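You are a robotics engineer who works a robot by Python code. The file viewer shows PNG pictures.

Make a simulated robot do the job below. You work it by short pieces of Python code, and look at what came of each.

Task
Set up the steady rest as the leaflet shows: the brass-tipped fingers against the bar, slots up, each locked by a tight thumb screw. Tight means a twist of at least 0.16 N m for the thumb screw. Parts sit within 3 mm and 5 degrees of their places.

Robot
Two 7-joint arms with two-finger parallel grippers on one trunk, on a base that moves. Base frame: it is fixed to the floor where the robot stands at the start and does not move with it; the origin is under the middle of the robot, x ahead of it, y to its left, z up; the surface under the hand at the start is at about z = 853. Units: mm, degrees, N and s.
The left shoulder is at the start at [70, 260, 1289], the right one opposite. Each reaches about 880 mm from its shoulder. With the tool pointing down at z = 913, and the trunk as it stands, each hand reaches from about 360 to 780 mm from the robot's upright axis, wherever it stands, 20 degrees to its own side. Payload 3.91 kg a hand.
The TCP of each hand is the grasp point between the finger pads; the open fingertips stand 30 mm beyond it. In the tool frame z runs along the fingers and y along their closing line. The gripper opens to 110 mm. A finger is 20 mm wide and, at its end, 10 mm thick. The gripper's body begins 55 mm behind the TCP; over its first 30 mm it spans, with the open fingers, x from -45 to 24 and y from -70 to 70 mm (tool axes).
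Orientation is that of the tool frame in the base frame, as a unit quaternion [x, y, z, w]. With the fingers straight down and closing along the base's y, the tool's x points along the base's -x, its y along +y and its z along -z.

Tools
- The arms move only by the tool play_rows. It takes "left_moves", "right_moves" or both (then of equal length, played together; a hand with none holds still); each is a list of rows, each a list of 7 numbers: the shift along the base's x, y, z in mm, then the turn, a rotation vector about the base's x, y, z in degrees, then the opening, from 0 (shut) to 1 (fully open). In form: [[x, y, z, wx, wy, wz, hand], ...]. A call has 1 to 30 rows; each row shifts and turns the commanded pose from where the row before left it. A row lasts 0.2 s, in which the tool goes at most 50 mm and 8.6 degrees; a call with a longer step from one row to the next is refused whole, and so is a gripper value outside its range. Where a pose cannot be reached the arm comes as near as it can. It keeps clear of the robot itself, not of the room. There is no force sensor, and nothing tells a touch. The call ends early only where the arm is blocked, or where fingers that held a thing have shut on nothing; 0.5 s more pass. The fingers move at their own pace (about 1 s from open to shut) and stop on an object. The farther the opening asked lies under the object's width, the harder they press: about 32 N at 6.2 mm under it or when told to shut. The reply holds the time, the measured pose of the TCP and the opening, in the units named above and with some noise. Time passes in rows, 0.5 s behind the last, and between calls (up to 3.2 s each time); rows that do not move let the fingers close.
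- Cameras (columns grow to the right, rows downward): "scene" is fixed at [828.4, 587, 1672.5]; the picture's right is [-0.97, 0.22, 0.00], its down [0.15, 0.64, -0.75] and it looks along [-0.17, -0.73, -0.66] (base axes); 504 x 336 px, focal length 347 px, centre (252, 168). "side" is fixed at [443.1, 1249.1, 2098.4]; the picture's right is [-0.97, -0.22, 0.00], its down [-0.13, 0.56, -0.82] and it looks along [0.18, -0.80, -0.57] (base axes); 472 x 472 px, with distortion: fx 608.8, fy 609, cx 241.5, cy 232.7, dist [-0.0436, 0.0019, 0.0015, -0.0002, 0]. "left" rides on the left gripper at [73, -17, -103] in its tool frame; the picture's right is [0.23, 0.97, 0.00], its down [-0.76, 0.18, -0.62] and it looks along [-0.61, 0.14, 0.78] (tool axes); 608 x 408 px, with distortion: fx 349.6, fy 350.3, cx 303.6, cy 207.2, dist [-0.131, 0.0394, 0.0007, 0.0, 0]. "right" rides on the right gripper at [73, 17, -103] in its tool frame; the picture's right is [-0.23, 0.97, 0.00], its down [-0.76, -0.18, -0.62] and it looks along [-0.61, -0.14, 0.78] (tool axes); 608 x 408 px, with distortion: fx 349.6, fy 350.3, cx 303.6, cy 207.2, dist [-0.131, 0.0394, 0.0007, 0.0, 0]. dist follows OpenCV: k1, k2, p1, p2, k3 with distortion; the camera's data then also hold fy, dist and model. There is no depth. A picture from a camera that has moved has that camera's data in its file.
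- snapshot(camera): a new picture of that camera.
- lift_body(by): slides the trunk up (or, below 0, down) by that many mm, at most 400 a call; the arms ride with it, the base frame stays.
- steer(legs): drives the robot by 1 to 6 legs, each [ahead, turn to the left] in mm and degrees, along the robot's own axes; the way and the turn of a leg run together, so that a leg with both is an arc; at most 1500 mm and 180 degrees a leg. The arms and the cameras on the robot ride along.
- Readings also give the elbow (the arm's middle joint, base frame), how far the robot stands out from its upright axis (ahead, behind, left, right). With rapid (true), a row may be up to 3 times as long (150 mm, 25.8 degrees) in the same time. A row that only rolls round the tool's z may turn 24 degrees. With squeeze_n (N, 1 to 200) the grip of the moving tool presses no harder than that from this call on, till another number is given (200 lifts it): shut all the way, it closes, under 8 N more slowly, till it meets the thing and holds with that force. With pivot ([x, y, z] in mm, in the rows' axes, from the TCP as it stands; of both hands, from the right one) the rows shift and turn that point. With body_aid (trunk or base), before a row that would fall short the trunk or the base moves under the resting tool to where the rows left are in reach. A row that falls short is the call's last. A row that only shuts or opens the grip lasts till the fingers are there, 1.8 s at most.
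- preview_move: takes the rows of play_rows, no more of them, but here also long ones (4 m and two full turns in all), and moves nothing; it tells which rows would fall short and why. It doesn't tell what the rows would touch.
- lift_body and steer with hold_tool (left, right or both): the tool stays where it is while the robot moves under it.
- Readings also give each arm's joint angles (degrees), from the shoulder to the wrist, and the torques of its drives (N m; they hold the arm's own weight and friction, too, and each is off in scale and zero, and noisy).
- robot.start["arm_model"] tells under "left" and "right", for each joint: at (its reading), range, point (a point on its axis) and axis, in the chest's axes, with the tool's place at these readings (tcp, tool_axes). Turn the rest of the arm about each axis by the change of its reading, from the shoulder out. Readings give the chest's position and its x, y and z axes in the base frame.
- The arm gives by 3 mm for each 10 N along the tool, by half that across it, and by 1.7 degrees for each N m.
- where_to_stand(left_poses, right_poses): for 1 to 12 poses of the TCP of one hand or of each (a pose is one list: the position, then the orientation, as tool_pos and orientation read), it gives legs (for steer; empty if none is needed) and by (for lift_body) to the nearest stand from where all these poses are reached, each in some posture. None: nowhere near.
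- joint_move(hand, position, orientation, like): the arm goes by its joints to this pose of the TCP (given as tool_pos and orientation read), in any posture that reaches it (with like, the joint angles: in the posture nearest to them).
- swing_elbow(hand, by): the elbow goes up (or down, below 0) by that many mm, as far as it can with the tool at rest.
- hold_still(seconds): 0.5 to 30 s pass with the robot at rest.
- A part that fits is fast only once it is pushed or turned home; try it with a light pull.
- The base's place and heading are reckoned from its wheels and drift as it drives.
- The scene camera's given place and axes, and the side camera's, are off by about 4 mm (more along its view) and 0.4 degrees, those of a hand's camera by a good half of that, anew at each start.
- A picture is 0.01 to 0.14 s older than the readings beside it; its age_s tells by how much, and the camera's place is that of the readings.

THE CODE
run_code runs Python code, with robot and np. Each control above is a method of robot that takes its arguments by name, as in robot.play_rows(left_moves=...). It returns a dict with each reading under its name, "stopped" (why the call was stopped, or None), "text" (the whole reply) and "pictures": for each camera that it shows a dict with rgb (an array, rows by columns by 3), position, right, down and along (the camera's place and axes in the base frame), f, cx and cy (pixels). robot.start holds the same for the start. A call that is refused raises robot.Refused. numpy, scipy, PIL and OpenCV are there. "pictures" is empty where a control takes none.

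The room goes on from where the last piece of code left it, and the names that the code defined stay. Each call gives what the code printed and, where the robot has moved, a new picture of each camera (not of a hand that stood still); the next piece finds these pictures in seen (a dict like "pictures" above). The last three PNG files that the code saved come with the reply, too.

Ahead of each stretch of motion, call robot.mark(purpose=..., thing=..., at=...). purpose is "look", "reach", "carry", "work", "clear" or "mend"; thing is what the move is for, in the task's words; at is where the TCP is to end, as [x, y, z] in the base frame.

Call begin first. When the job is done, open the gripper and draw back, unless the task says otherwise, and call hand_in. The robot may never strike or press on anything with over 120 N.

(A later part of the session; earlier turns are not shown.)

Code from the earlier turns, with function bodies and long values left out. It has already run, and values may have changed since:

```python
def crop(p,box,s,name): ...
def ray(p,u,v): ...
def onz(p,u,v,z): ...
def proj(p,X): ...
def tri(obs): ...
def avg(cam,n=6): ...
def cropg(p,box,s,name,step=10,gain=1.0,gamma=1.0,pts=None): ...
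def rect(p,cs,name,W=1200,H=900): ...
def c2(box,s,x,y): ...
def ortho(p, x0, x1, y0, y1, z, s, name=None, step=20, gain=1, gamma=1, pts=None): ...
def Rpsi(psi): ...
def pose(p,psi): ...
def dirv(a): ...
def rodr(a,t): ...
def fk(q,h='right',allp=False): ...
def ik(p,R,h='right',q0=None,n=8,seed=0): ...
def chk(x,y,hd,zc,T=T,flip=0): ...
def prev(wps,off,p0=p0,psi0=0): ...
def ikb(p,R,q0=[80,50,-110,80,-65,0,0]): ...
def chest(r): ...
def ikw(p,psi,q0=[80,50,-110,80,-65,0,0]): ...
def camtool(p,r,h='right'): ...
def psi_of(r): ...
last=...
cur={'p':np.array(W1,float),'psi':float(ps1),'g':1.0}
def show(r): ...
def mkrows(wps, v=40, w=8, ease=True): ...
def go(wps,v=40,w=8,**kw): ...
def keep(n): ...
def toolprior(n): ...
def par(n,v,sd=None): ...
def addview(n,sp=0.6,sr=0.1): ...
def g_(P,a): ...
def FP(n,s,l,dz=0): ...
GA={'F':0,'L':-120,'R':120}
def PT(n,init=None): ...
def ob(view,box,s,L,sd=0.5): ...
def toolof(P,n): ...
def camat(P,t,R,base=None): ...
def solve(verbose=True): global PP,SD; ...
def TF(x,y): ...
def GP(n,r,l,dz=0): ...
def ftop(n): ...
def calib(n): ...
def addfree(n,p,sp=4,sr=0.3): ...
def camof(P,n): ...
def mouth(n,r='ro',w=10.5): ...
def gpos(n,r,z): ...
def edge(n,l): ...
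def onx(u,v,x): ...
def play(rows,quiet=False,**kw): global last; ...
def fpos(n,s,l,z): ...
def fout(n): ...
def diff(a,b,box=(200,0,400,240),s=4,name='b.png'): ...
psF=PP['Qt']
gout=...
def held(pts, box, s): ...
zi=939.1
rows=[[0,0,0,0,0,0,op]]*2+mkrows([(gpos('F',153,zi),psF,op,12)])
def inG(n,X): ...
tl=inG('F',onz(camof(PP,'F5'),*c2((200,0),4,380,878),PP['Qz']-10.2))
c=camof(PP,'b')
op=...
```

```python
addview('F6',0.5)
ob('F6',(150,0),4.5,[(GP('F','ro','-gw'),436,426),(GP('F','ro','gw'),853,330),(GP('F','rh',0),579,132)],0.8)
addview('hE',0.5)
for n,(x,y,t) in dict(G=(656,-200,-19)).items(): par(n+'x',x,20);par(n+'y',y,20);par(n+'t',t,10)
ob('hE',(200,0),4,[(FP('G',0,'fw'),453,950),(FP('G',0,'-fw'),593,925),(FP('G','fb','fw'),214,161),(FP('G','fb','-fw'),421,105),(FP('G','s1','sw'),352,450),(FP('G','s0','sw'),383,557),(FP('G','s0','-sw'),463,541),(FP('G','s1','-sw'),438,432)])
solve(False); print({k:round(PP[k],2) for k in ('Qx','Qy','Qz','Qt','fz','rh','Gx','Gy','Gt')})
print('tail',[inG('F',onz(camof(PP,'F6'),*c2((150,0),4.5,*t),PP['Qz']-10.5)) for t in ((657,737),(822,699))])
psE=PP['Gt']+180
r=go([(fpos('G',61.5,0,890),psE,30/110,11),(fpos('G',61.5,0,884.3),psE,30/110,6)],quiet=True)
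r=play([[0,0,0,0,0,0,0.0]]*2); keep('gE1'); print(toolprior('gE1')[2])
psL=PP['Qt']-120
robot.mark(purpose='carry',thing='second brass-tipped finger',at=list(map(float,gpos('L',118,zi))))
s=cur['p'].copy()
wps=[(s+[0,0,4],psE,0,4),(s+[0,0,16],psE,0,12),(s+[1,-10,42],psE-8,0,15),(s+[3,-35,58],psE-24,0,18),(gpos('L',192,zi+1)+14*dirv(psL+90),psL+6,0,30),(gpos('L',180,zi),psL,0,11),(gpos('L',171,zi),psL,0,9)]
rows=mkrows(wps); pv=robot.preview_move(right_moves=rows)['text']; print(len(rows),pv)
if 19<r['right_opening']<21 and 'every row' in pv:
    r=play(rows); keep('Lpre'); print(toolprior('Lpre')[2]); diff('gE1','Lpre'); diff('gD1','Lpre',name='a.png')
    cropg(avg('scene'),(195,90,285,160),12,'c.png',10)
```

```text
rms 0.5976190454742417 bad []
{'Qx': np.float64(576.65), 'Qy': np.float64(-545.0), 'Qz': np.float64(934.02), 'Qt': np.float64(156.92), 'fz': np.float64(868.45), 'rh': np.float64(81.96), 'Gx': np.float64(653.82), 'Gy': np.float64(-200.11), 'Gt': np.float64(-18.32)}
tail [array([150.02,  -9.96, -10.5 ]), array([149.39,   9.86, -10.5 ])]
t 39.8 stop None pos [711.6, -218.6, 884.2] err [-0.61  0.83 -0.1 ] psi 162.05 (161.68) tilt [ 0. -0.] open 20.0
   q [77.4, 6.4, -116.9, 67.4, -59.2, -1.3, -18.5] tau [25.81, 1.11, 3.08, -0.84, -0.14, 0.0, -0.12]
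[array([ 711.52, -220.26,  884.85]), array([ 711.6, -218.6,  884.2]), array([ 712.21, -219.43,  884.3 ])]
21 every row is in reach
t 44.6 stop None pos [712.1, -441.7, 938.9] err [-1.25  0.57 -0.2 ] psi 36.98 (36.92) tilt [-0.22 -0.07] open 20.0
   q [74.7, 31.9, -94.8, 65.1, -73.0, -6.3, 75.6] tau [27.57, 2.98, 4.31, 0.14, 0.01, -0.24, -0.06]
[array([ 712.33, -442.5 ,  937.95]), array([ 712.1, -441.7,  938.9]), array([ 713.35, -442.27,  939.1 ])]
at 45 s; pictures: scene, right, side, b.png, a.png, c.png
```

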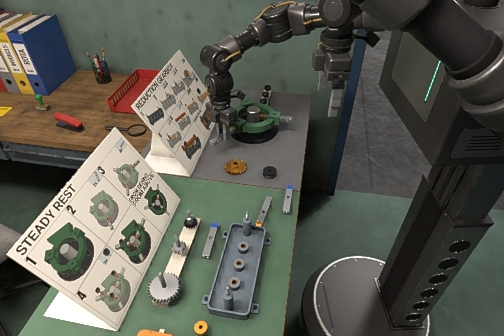

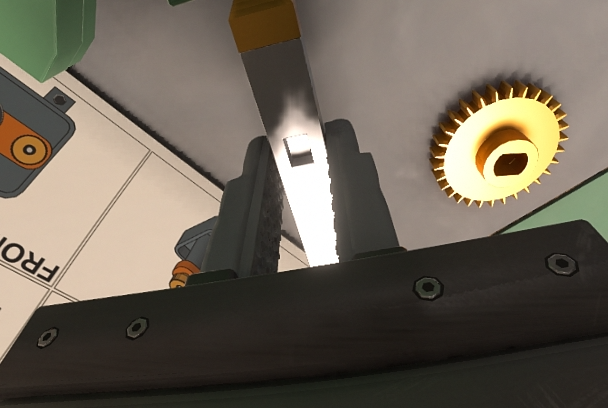

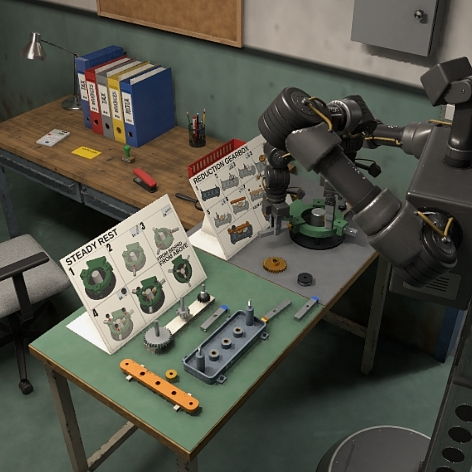

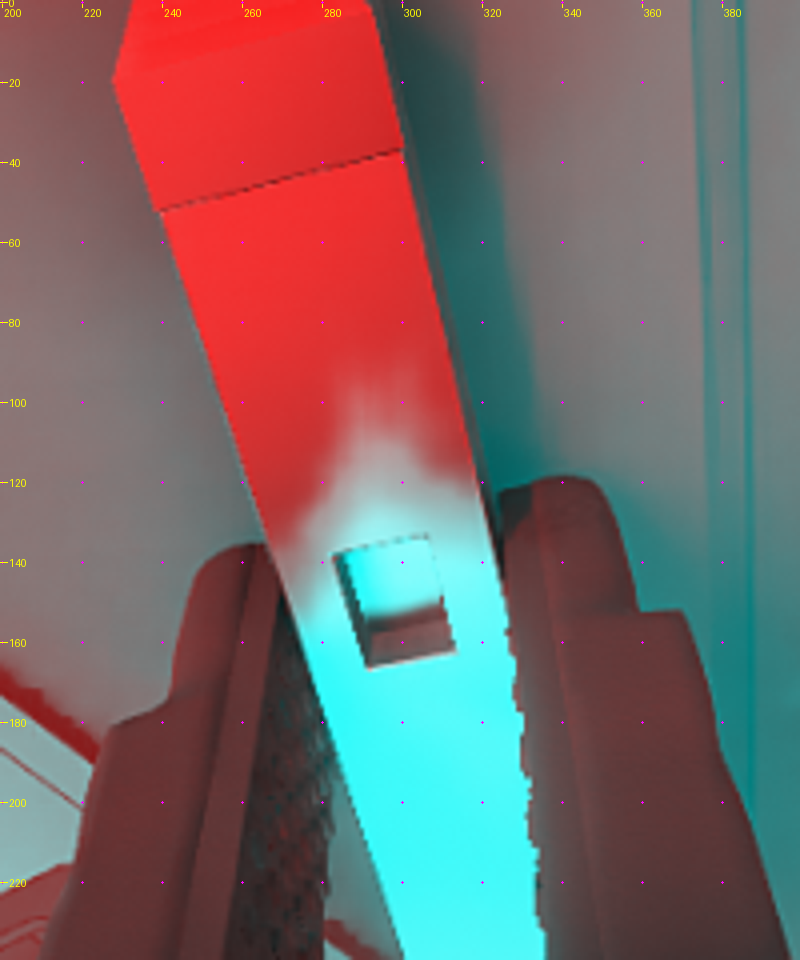

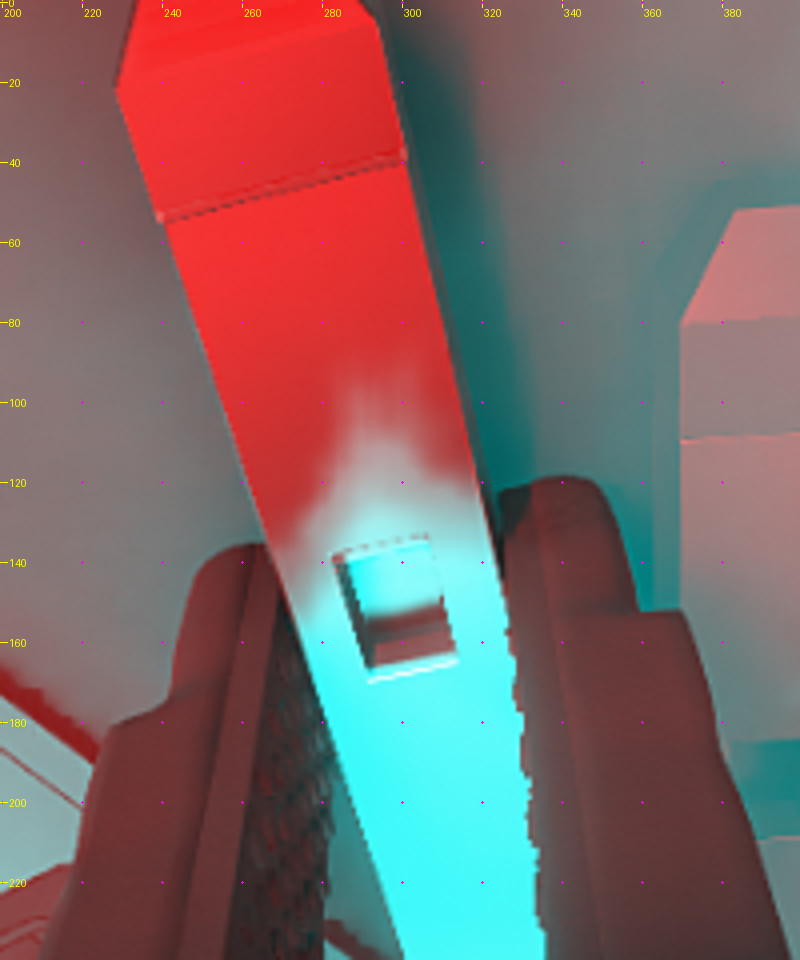

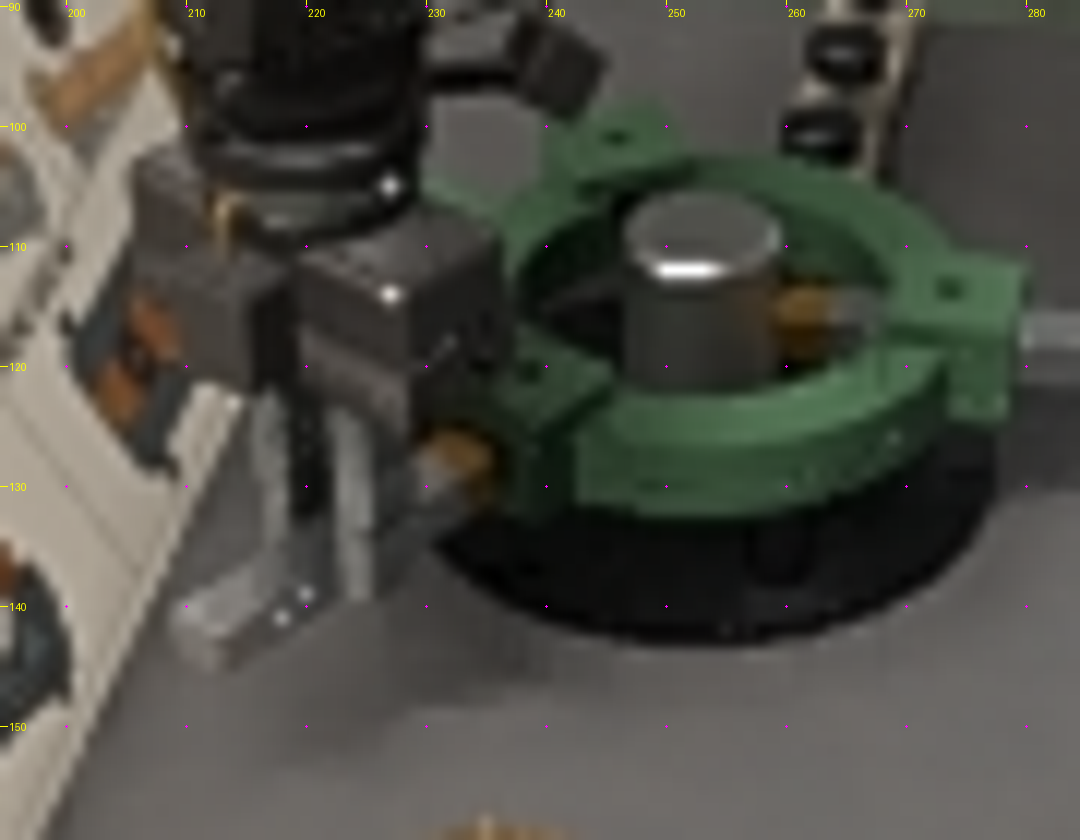

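```python
r=go([(gpos('L',158,zi),psL,0,4.4)]); p=keep('L1'); print(toolprior('L1')[2])
cropg(calib('L1'),(150,0,400,180),5,'a.png',20,gamma=0.6,pts=[gout('L')])
```

```text
t 45.5 stop None pos [700.6, -450.8, 939.8] err [-2.36 -0.72  0.7 ] psi 37.09 (36.92) tilt [-0.22 -0.07] open 20.0
   q [74.4, 34.1, -94.4, 67.9, -73.1, -7.0, 76.0] tau [25.44, 2.92, 3.47, 0.22, -0.27, 0.08, -0.04]
[array([ 701.75, -450.14,  939.26]), array([ 700.6, -450.8,  939.8]), array([ 702.96, -450.08,  939.1 ])]
at 45 s; pictures: scene, right, side, a.png
```

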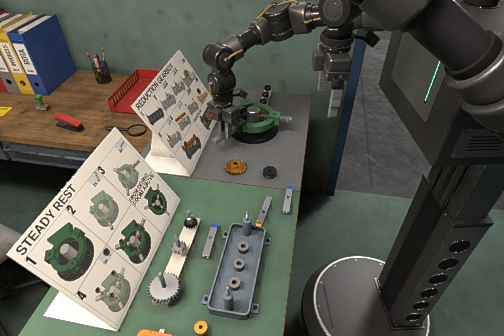

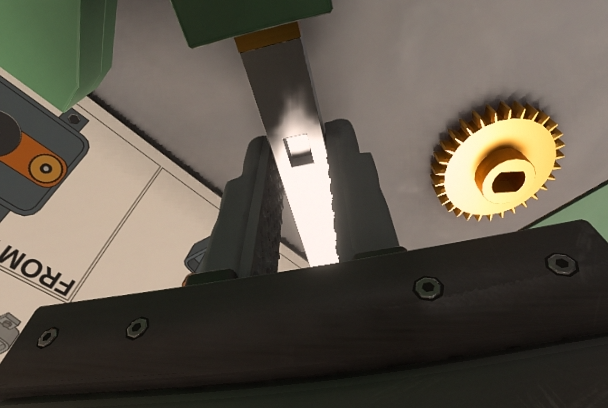

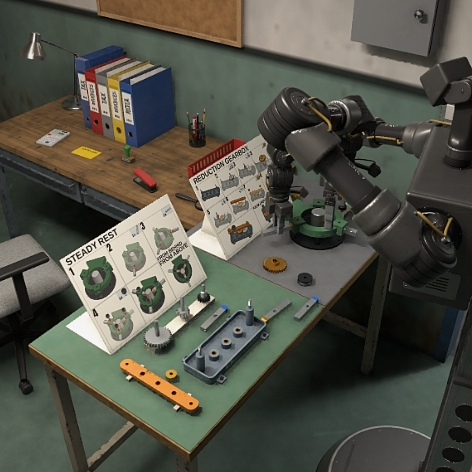

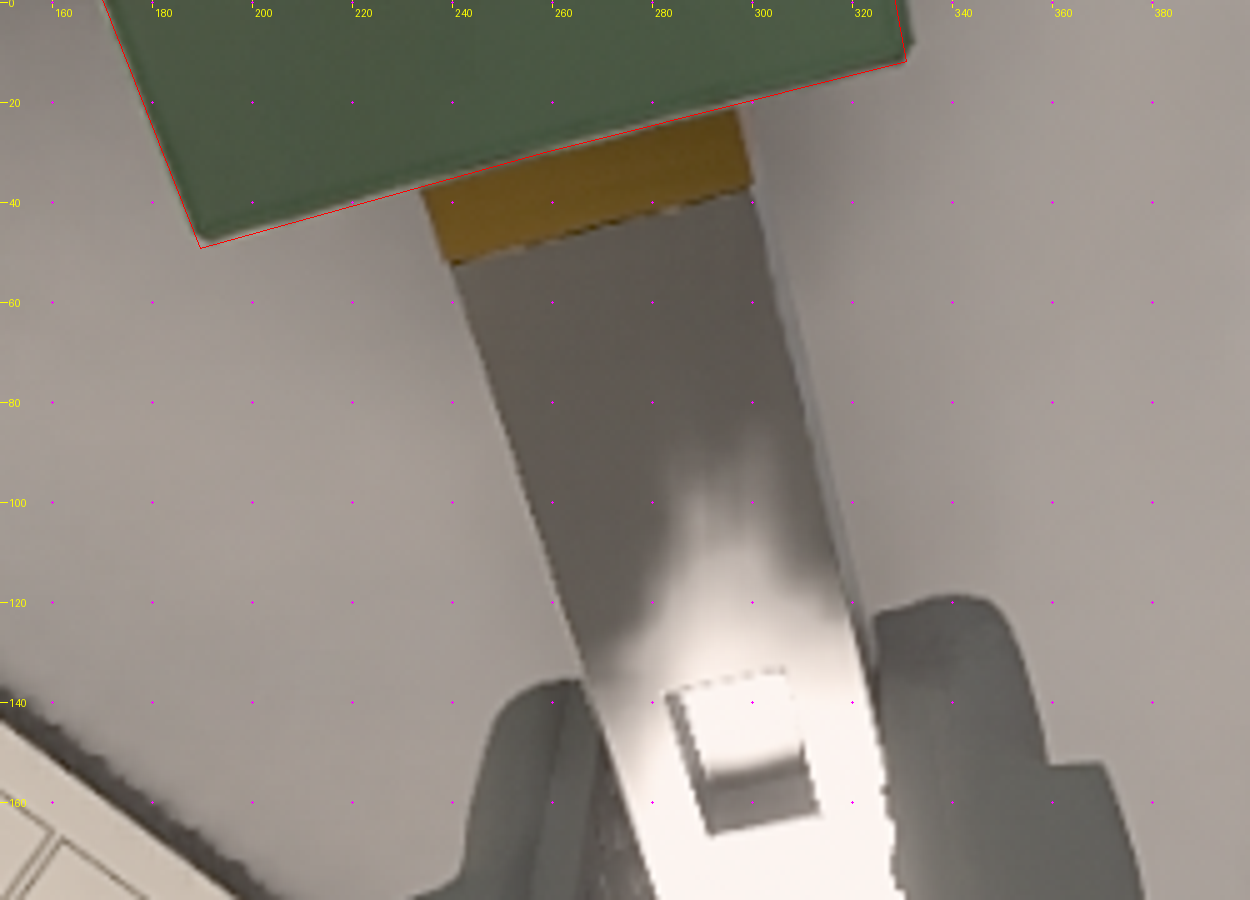

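```python
r=go([(gpos('L',119,zi),psL,0,6)]); keep('L2'); e=inG('L',np.mean(toolprior('L2')[2][:2],0)); print(e)
if e[0]<121 and not r['stopped']:
    robot.mark(purpose='work',thing='second brass-tipped finger, pushed against the bar',at=list(map(float,gpos('L',122,zi))))
    op=28/110
    r=play([[0,0,0,0,0,0,op]]*2+mkrows([(gpos('L',153,zi),psL,op,12)])+[[0,0,0,0,0,0,op]]+[[0,0,0,0,0,0,0]]*2); keep('L4')
    r=go([(gpos('L',128,zi),psL,0,6.5),(gpos('L',122,zi),psL,0,2.2)]); keep('L5'); print(inG('L',np.mean(toolprior('L5')[2][:2],0)))
    cropg(calib('L5'),(150,0,400,240),4.5,'b.png',20,gamma=0.6,pts=[gout('L')])
    cropg(avg('scene'),(195,90,285,160),12,'c.png',10)
cropg(calib('L2'),(150,0,400,220),4.5,'a.png',20,gamma=0.6,pts=[gout('L')])
```

```text
t 47.2 stop None pos [670.6, -474.6, 939.1] err [-1.18 -1.09  0.  ] psi 37.09 (36.92) tilt [-0.11 -0.04] open 20.0
   q [73.4, 40.3, -93.5, 75.3, -73.0, -8.6, 76.8] tau [22.91, 3.99, 4.26, 1.34, -0.21, 0.18, 0.01]
[117.88  -0.35   5.12]
t 49.5 stop None pos [696.4, -452.9, 938.4] err [-2.56  0.18 -0.7 ] psi 37.09 (36.92) tilt [-0.07 -0.15] open 20.0
   q [73.9, 35.0, -93.7, 69.0, -73.3, -7.8, 76.0] tau [23.88, 1.89, 3.78, 0.74, -0.02, 0.47, 0.0]
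t 51.1 stop None pos [674.3, -471.2, 938.2] err [ 0.12  0.51 -0.9 ] psi 37.09 (36.92) tilt [-0.04  0.11] open 20.0
   q [73.1, 39.8, -92.9, 74.6, -73.1, -8.9, 76.6] tau [22.54, 5.5, 3.83, 0.68, -0.78, -0.15, -0.01]
[122.81   0.04   4.61]
at 51 s; pictures: scene, right, side, b.png, c.png, a.png
```

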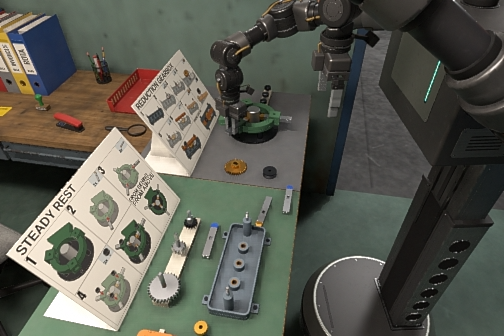

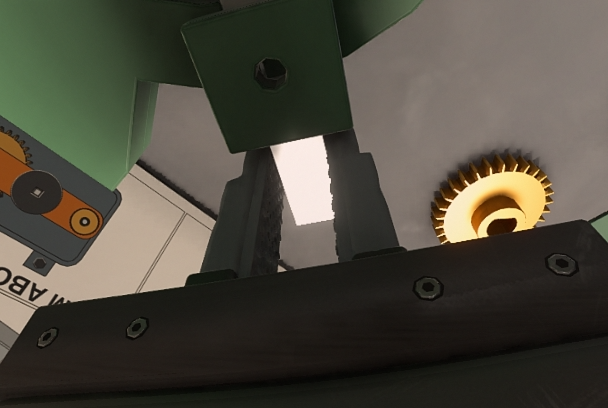

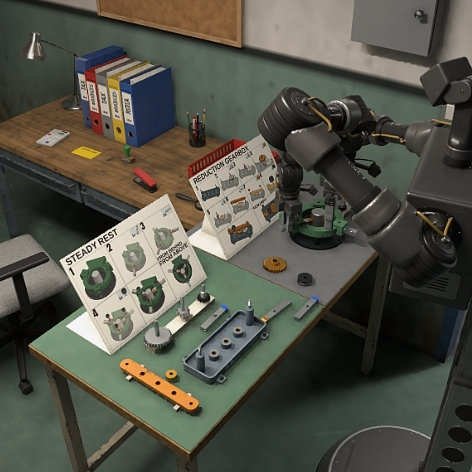

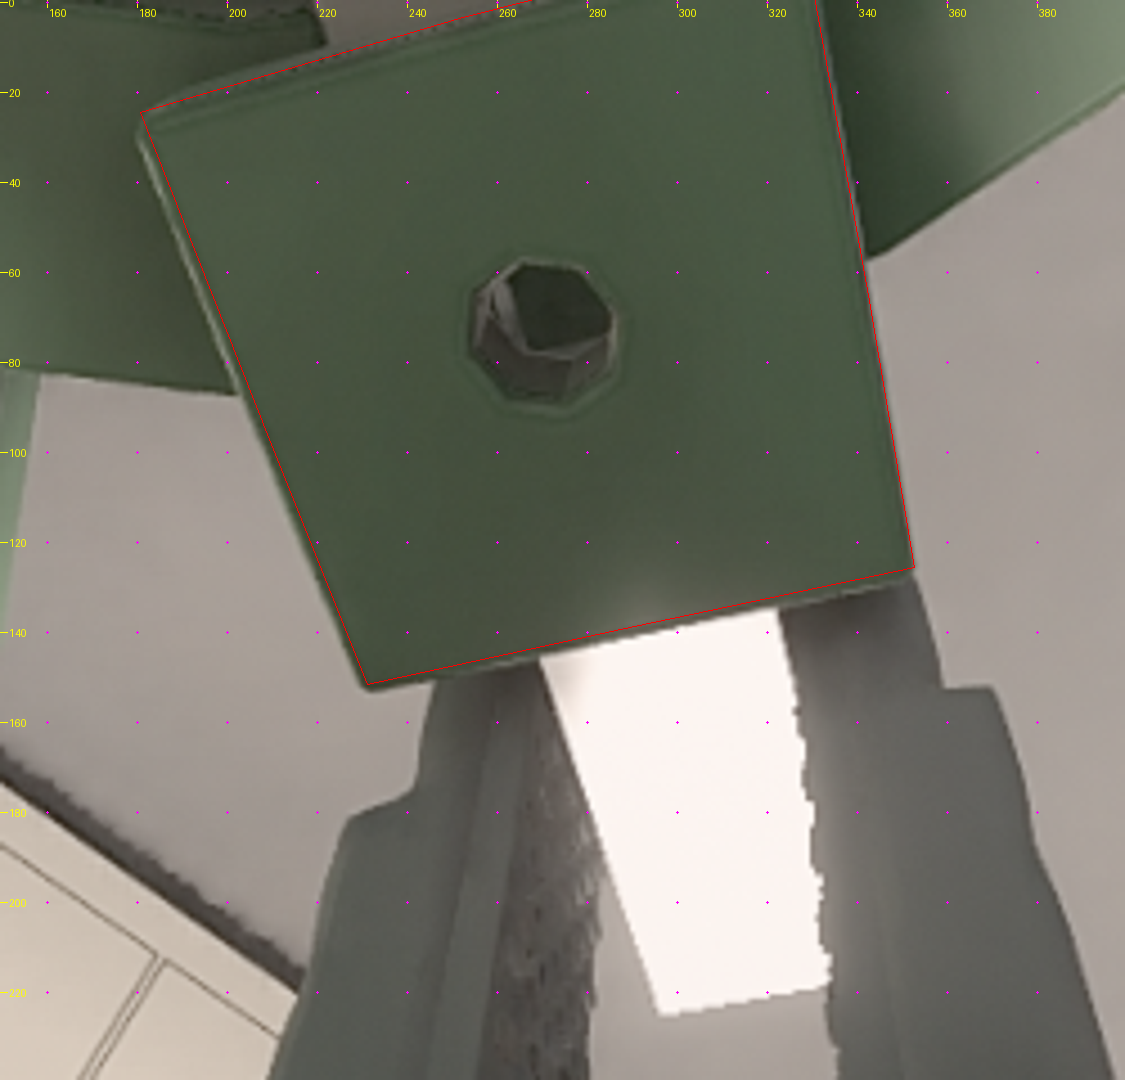

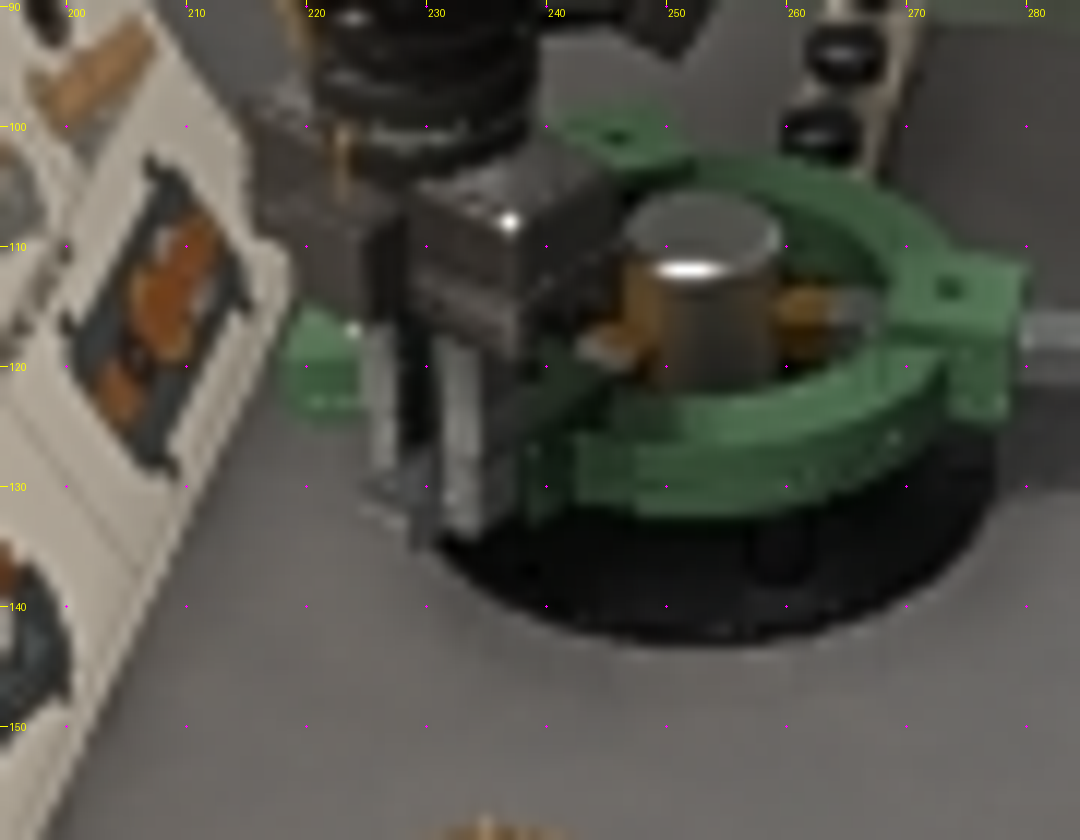

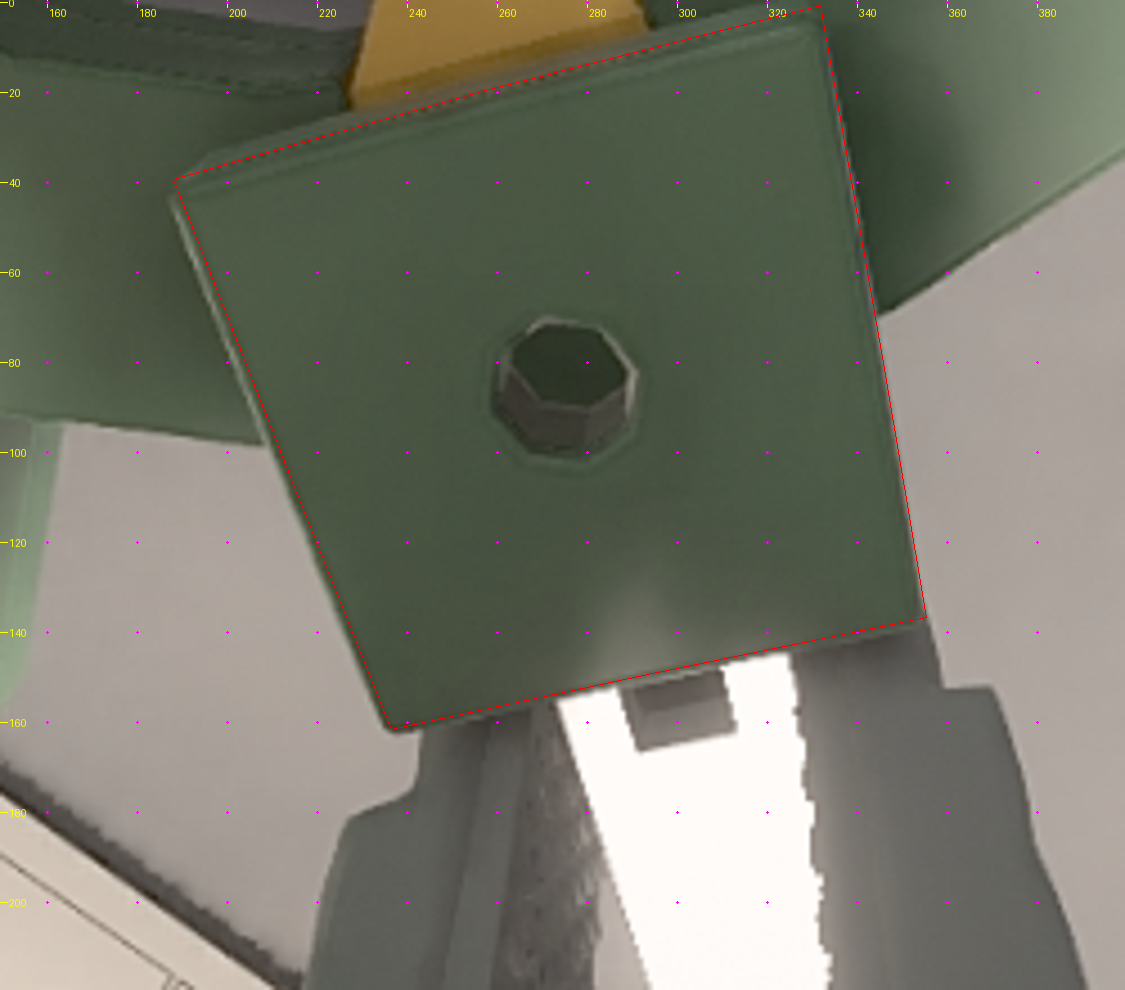

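```python
addview('L2',0.5);addview('L5',0.6)
ob('L2',(150,0),4.5,[(GP('L','ro','-gw'),387,735),(GP('L','ro','gw'),925,620),(GP('L','rin','-gw'),170,183),(GP('L','rin','gw'),820,9),(GP('L','rh',0),565,389)],0.8)
ob('L5',(150,0),4.5,[(GP('L','ro','-gw'),364,695),(GP('L','ro','gw'),914,579),(GP('L','rin','-gw'),135,119),(GP('L','rh',0),544,332)],0.8)
solve(False); print({k:round(PP[k],2) for k in ('Qx','Qy','Qz','Qt','fz','rh','mx','my','mz')})
tl=inG('L',onz(camof(PP,'L5'),*c2((150,0),4.5,660,1016),PP['Qz']-10.2)); print('tail',tl)
psA=PP['At'];op=36/110;psR=PP['Qt']+120-180
wps=[(gpos('L',123,zi+12),psL,op,13),(gpos('L',126,966),psL,op,20)]
wps2=[(gpos('L',126,972)+[-2,25,0],psL+2,op,30),(fpos('A',50,0,945)+[5,-20,0],psA,op,42),(fpos('A',61.5,0,912),psA,op,20)]
pv=robot.preview_move(right_moves=mkrows(wps+wps2))['text'];print(pv)
if tl[0]<150.5 and 'every' in pv:
    robot.mark(purpose='clear',thing='second brass-tipped finger',at=list(map(float,wps[-1][0])))
    r=play([[0,0,0,0,0,0,op]]*2+mkrows(wps)); keep('L6')
    robot.mark(purpose='reach',thing='third brass-tipped finger',at=list(map(float,fpos('A',61.5,0,884.3))))
    r=go(wps2); keep('hA'); print(toolprior('hA')[2])
    cropg(calib('hA'),(200,0,440,260),4,'a.png',20,pts=[fout('A')])
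    cropg(calib('L6'),(150,0,400,220),4.5,'b.png',20,gamma=0.7,pts=[gout('L')])
```

```text
rms 0.5899491935029836 bad []
{'Qx': np.float64(576.76), 'Qy': np.float64(-545.07), 'Qz': np.float64(934.26), 'Qt': np.float64(156.92), 'fz': np.float64(868.51), 'rh': np.float64(81.98), 'mx': np.float64(-4.12), 'my': np.float64(-0.66), 'mz': np.float64(5.38)}
tail [149.2   -9.13 -10.2 ]
every row is in reach
t 52.8 stop None pos [675.8, -469.8, 966.8] err [-1.69 -0.42  0.8 ] psi 37.09 (36.92) tilt [-0.04  0.11] open 35.8
   q [78.3, 40.4, -97.4, 78.0, -73.5, -5.6, 80.1] tau [23.55, 2.69, 4.29, -0.2, 0.01, -0.14, -0.11]
t 55.8 stop None pos [641.0, -102.9, 914.5] err [-2.71 -2.42  2.5 ] psi 59.59 (59.62) tilt [-0.14 -0.21] open 35.8
   q [75.5, -1.7, -108.5, 80.7, -70.2, -11.3, 102.9] tau [23.66, 0.0, 4.34, 0.79, 0.16, -0.3, -0.06]
[array([ 641.44, -103.  ,  914.73]), array([ 641. , -102.9,  914.5]), array([ 643.71, -100.48,  912.  ])]
at 56 s; pictures: scene, right, side, a.png, b.png
```

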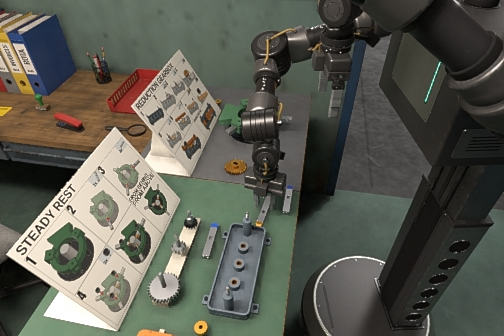

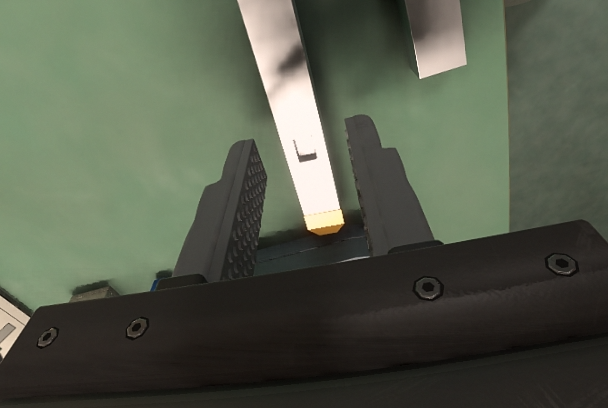

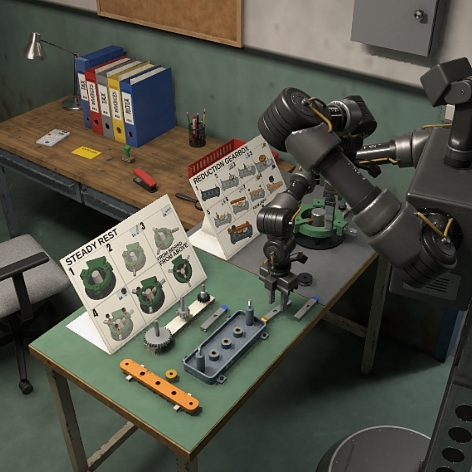

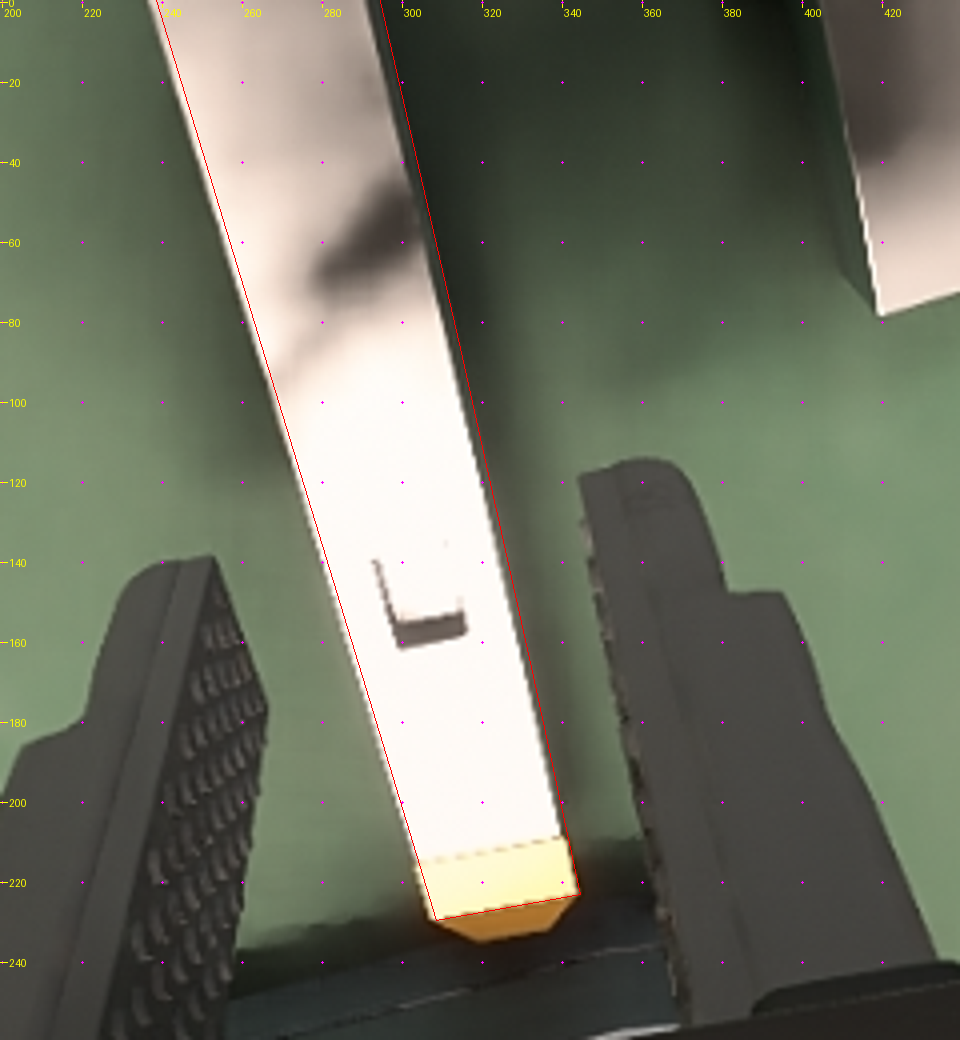

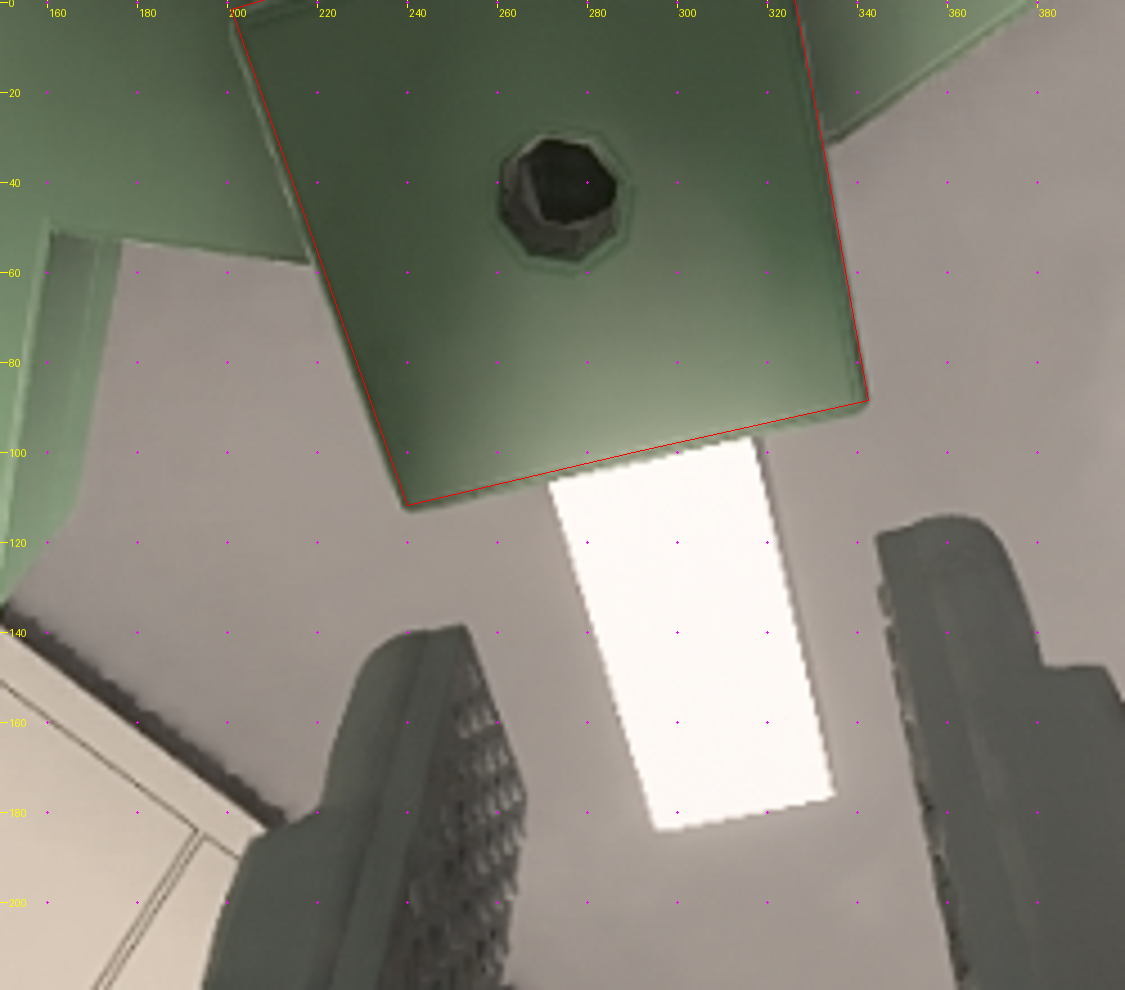

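```python
print(last['left_tool_pos'],last['chest position'],last['right_elbow'])
r=go([(fpos('A',61.5,-0.3,890),psA,30/110,11),(fpos('A',61.5,-0.3,884.3),psA,30/110,6)]); keep('gA0'); print(toolprior('gA0')[2])
print(last['left_tool_pos'],last['chest position'],last['right_elbow'])
cropg(calib('gA0'),(200,0,440,280),4,'a.png',20,pts=[fout('A')])
```

```text
[499.5, -85.9, 1262.1] [190.5, -16.5, 1368.1] [577.0, -308.9, 1265.9]
t 56.9 stop None pos [643.2, -102.0, 885.6] err [-0.76 -1.37  1.3 ] psi 59.59 (59.62) tilt [-0.14 -0.21] open 29.8
   q [73.2, -3.0, -111.4, 76.1, -66.5, -11.4, 100.0] tau [22.17, -0.92, 3.54, 1.02, 0.19, -0.3, -0.01]
[array([ 643.65, -102.22,  884.77]), array([ 643.2, -102. ,  885.6]), array([ 643.96, -100.63,  884.3 ])]
[499.6, -85.9, 1262.0] [190.9, -18.2, 1367.9] [572.7, -303.3, 1249.3]
at 57 s; pictures: scene, right, side, a.png
```

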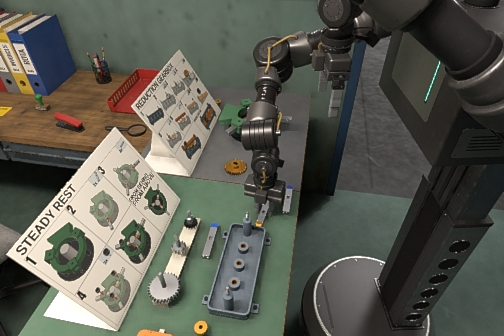

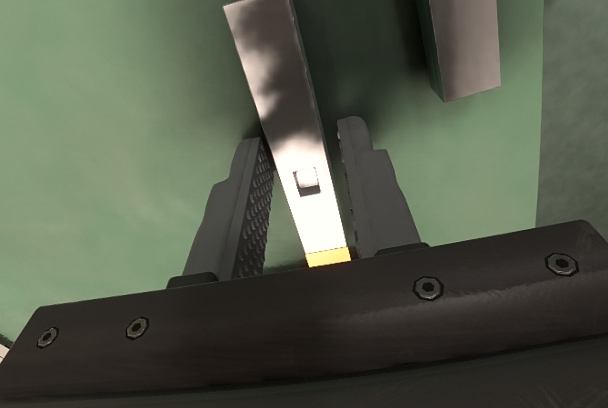

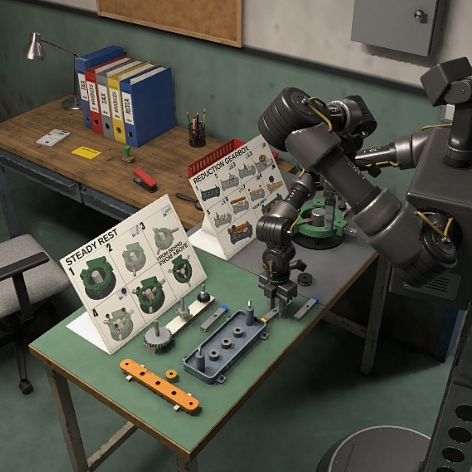

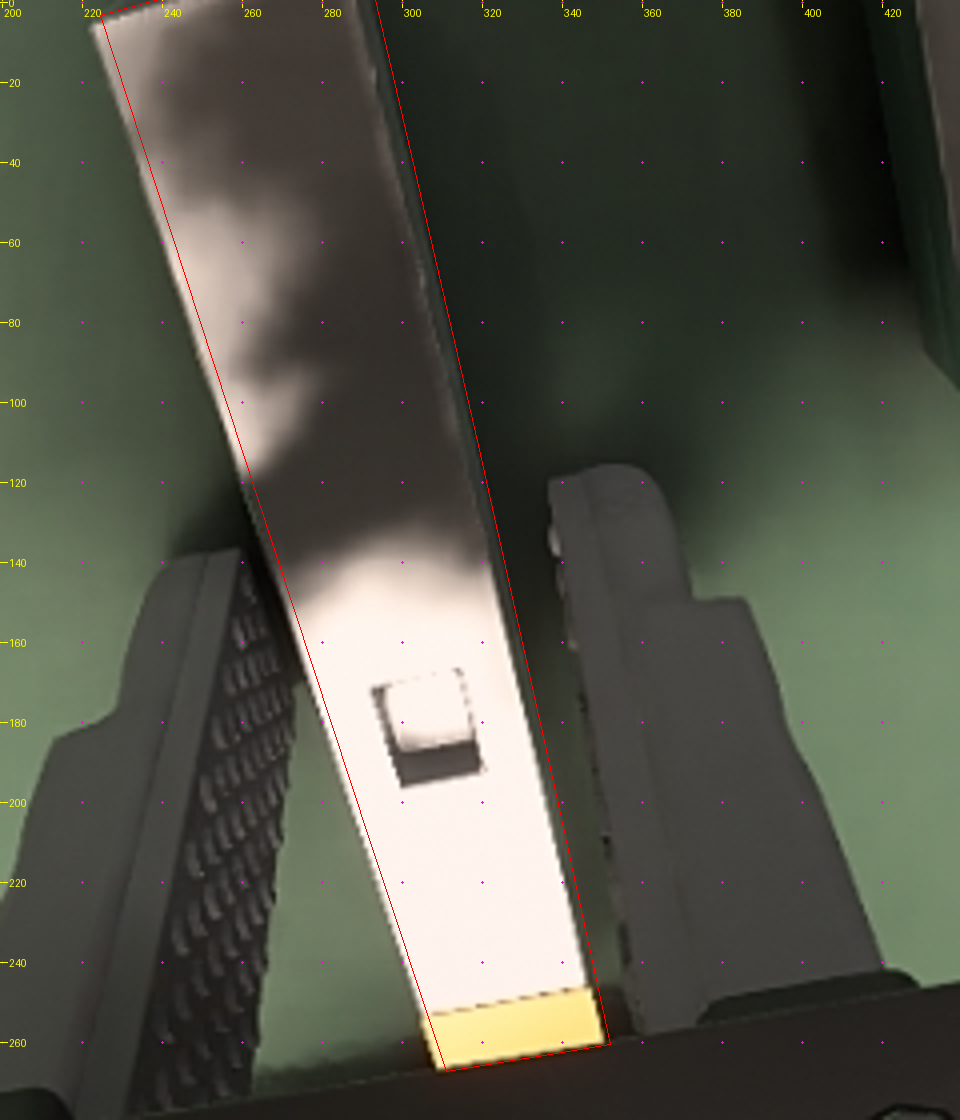

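```python
r=play([[0,0,0,0,0,0,0.0]]*2); keep('gA1'); print(toolprior('gA1')[2])
robot.mark(purpose='carry',thing='third brass-tipped finger',at=list(map(float,gpos('R',118,zi))))
s=cur['p'].copy()
wps=[(s+[0,0,4],psA,0,4),(s+[-1,-2,16],psA,0,13),(s+[-4,-18,36],psA+2,0,26),([620,-330,992],78,0,36),(gpos('R',140,996),psR,0,36),(gpos('R',172,992),psR,0,18),(gpos('R',180,972),psR,0,11)]
rows=mkrows(wps); pv=robot.preview_move(right_moves=rows)['text']; print(len(rows),pv)
if 19<r['right_opening']<21 and 'every row' in pv:
    r=play(rows); keep('Rpre'); print(toolprior('Rpre')[2]); diff('gA1','Rpre',(200,0,400,280),3.5)
    cropg(calib('Rpre'),(200,140,440,280),5,'a.png',20,gamma=0.6,pts=[gout('R'),mouth('R')])
```

```text
t 57.9 stop None pos [643.2, -102.1, 885.2] err [-0.76 -1.47  0.9 ] psi 59.59 (59.62) tilt [-0.14 -0.21] open 19.8
   q [73.2, -3.0, -111.5, 76.0, -66.4, -11.4, 100.0] tau [23.06, -2.02, 3.9, 0.51, -0.1, -0.07, -0.05]
[array([ 643.66, -102.34,  884.57]), array([ 643.2, -102.1,  885.2]), array([ 643.96, -100.63,  884.3 ])]
24 every row is in reach
t 63.3 stop None pos [596.4, -724.1, 971.8] err [-2.05 -0.34 -0.2 ] psi 96.97 (96.92) tilt [-0.14 -0.33] open 19.8
   q [87.1, 52.4, -125.2, 51.8, -57.9, 20.3, -11.1] tau [23.4, 2.6, 2.25, -3.51, 0.12, -0.32, -0.01]
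[array([ 597.25, -725.16,  971.79]), array([ 596.4, -724.1,  971.8]), array([ 598.45, -723.76,  972.  ])]
at 63 s; pictures: scene, right, side, b.png, a.png
```

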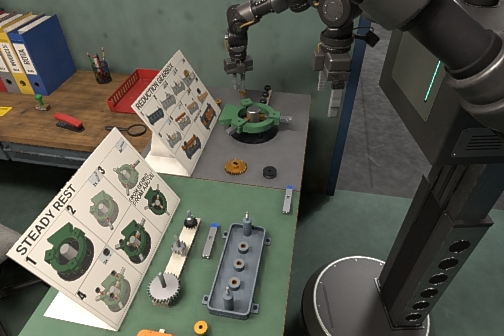

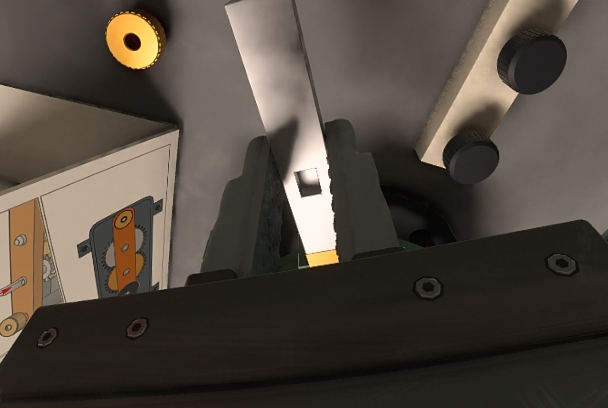

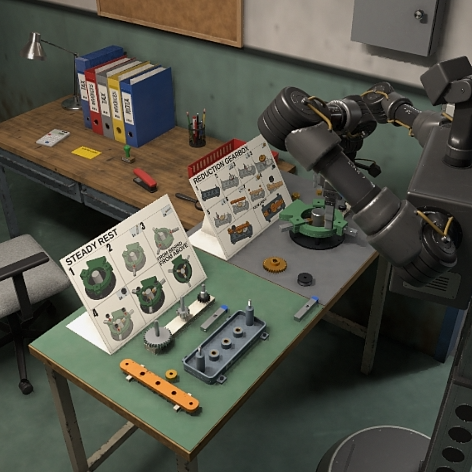

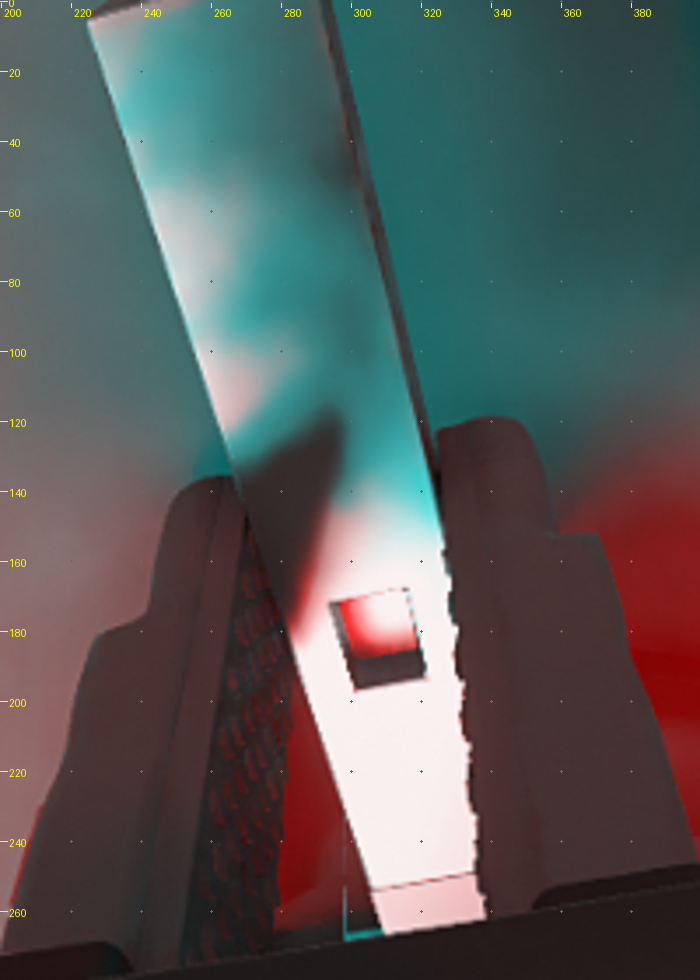

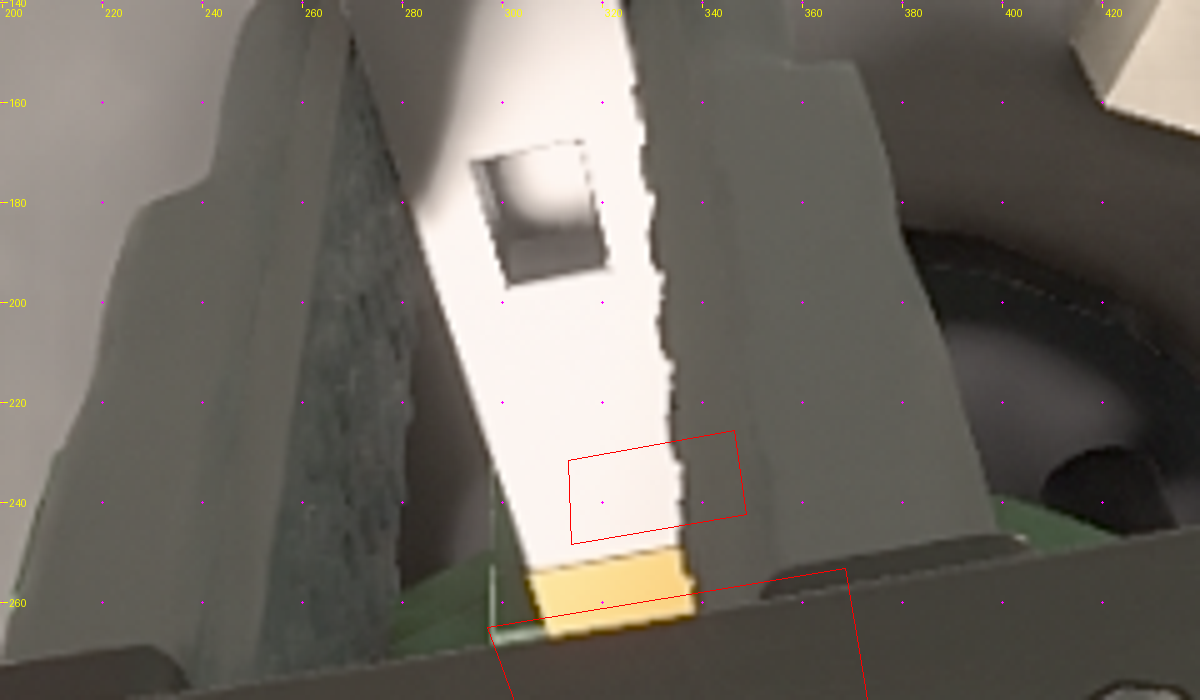

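```python
zr=939.7;oR=np.array([1.1,0.6,0])
r=go([(gpos('R',178,948)+oR,psR,0,12),(gpos('R',174,zr)+oR,psR,0,5),(gpos('R',170,zr)+oR,psR,0,2),(gpos('R',158,zr)+oR,psR,0,4)]); keep('R1'); print([inG('R',t) for t in toolprior('R1')[2]])
diff('gA1','R1',(200,0,400,280),3.5)
cropg(calib('R1'),(200,140,440,280),5,'a.png',20,gamma=0.6,pts=[gout('R'),mouth('R')])
cropg(calib('Rpre'),(400,0,608,200),5,'c.png',20,gamma=0.6)
```

```text
t 65.7 stop None pos [595.1, -701.3, 938.8] err [-1.8   0.02 -0.9 ] psi 96.97 (96.92) tilt [-0.09  0.08] open 19.8
   q [82.9, 52.4, -122.5, 55.0, -55.1, 17.1, -7.9] tau [22.69, 3.79, 2.49, -2.99, 0.13, -0.31, -0.03]
[array([158.16,   0.17,   4.84]), array([157.3 ,  -0.62,   4.54]), array([157.54,   1.16,   5.44])]
at 66 s; pictures: scene, right, side, b.png, a.png, c.png
```

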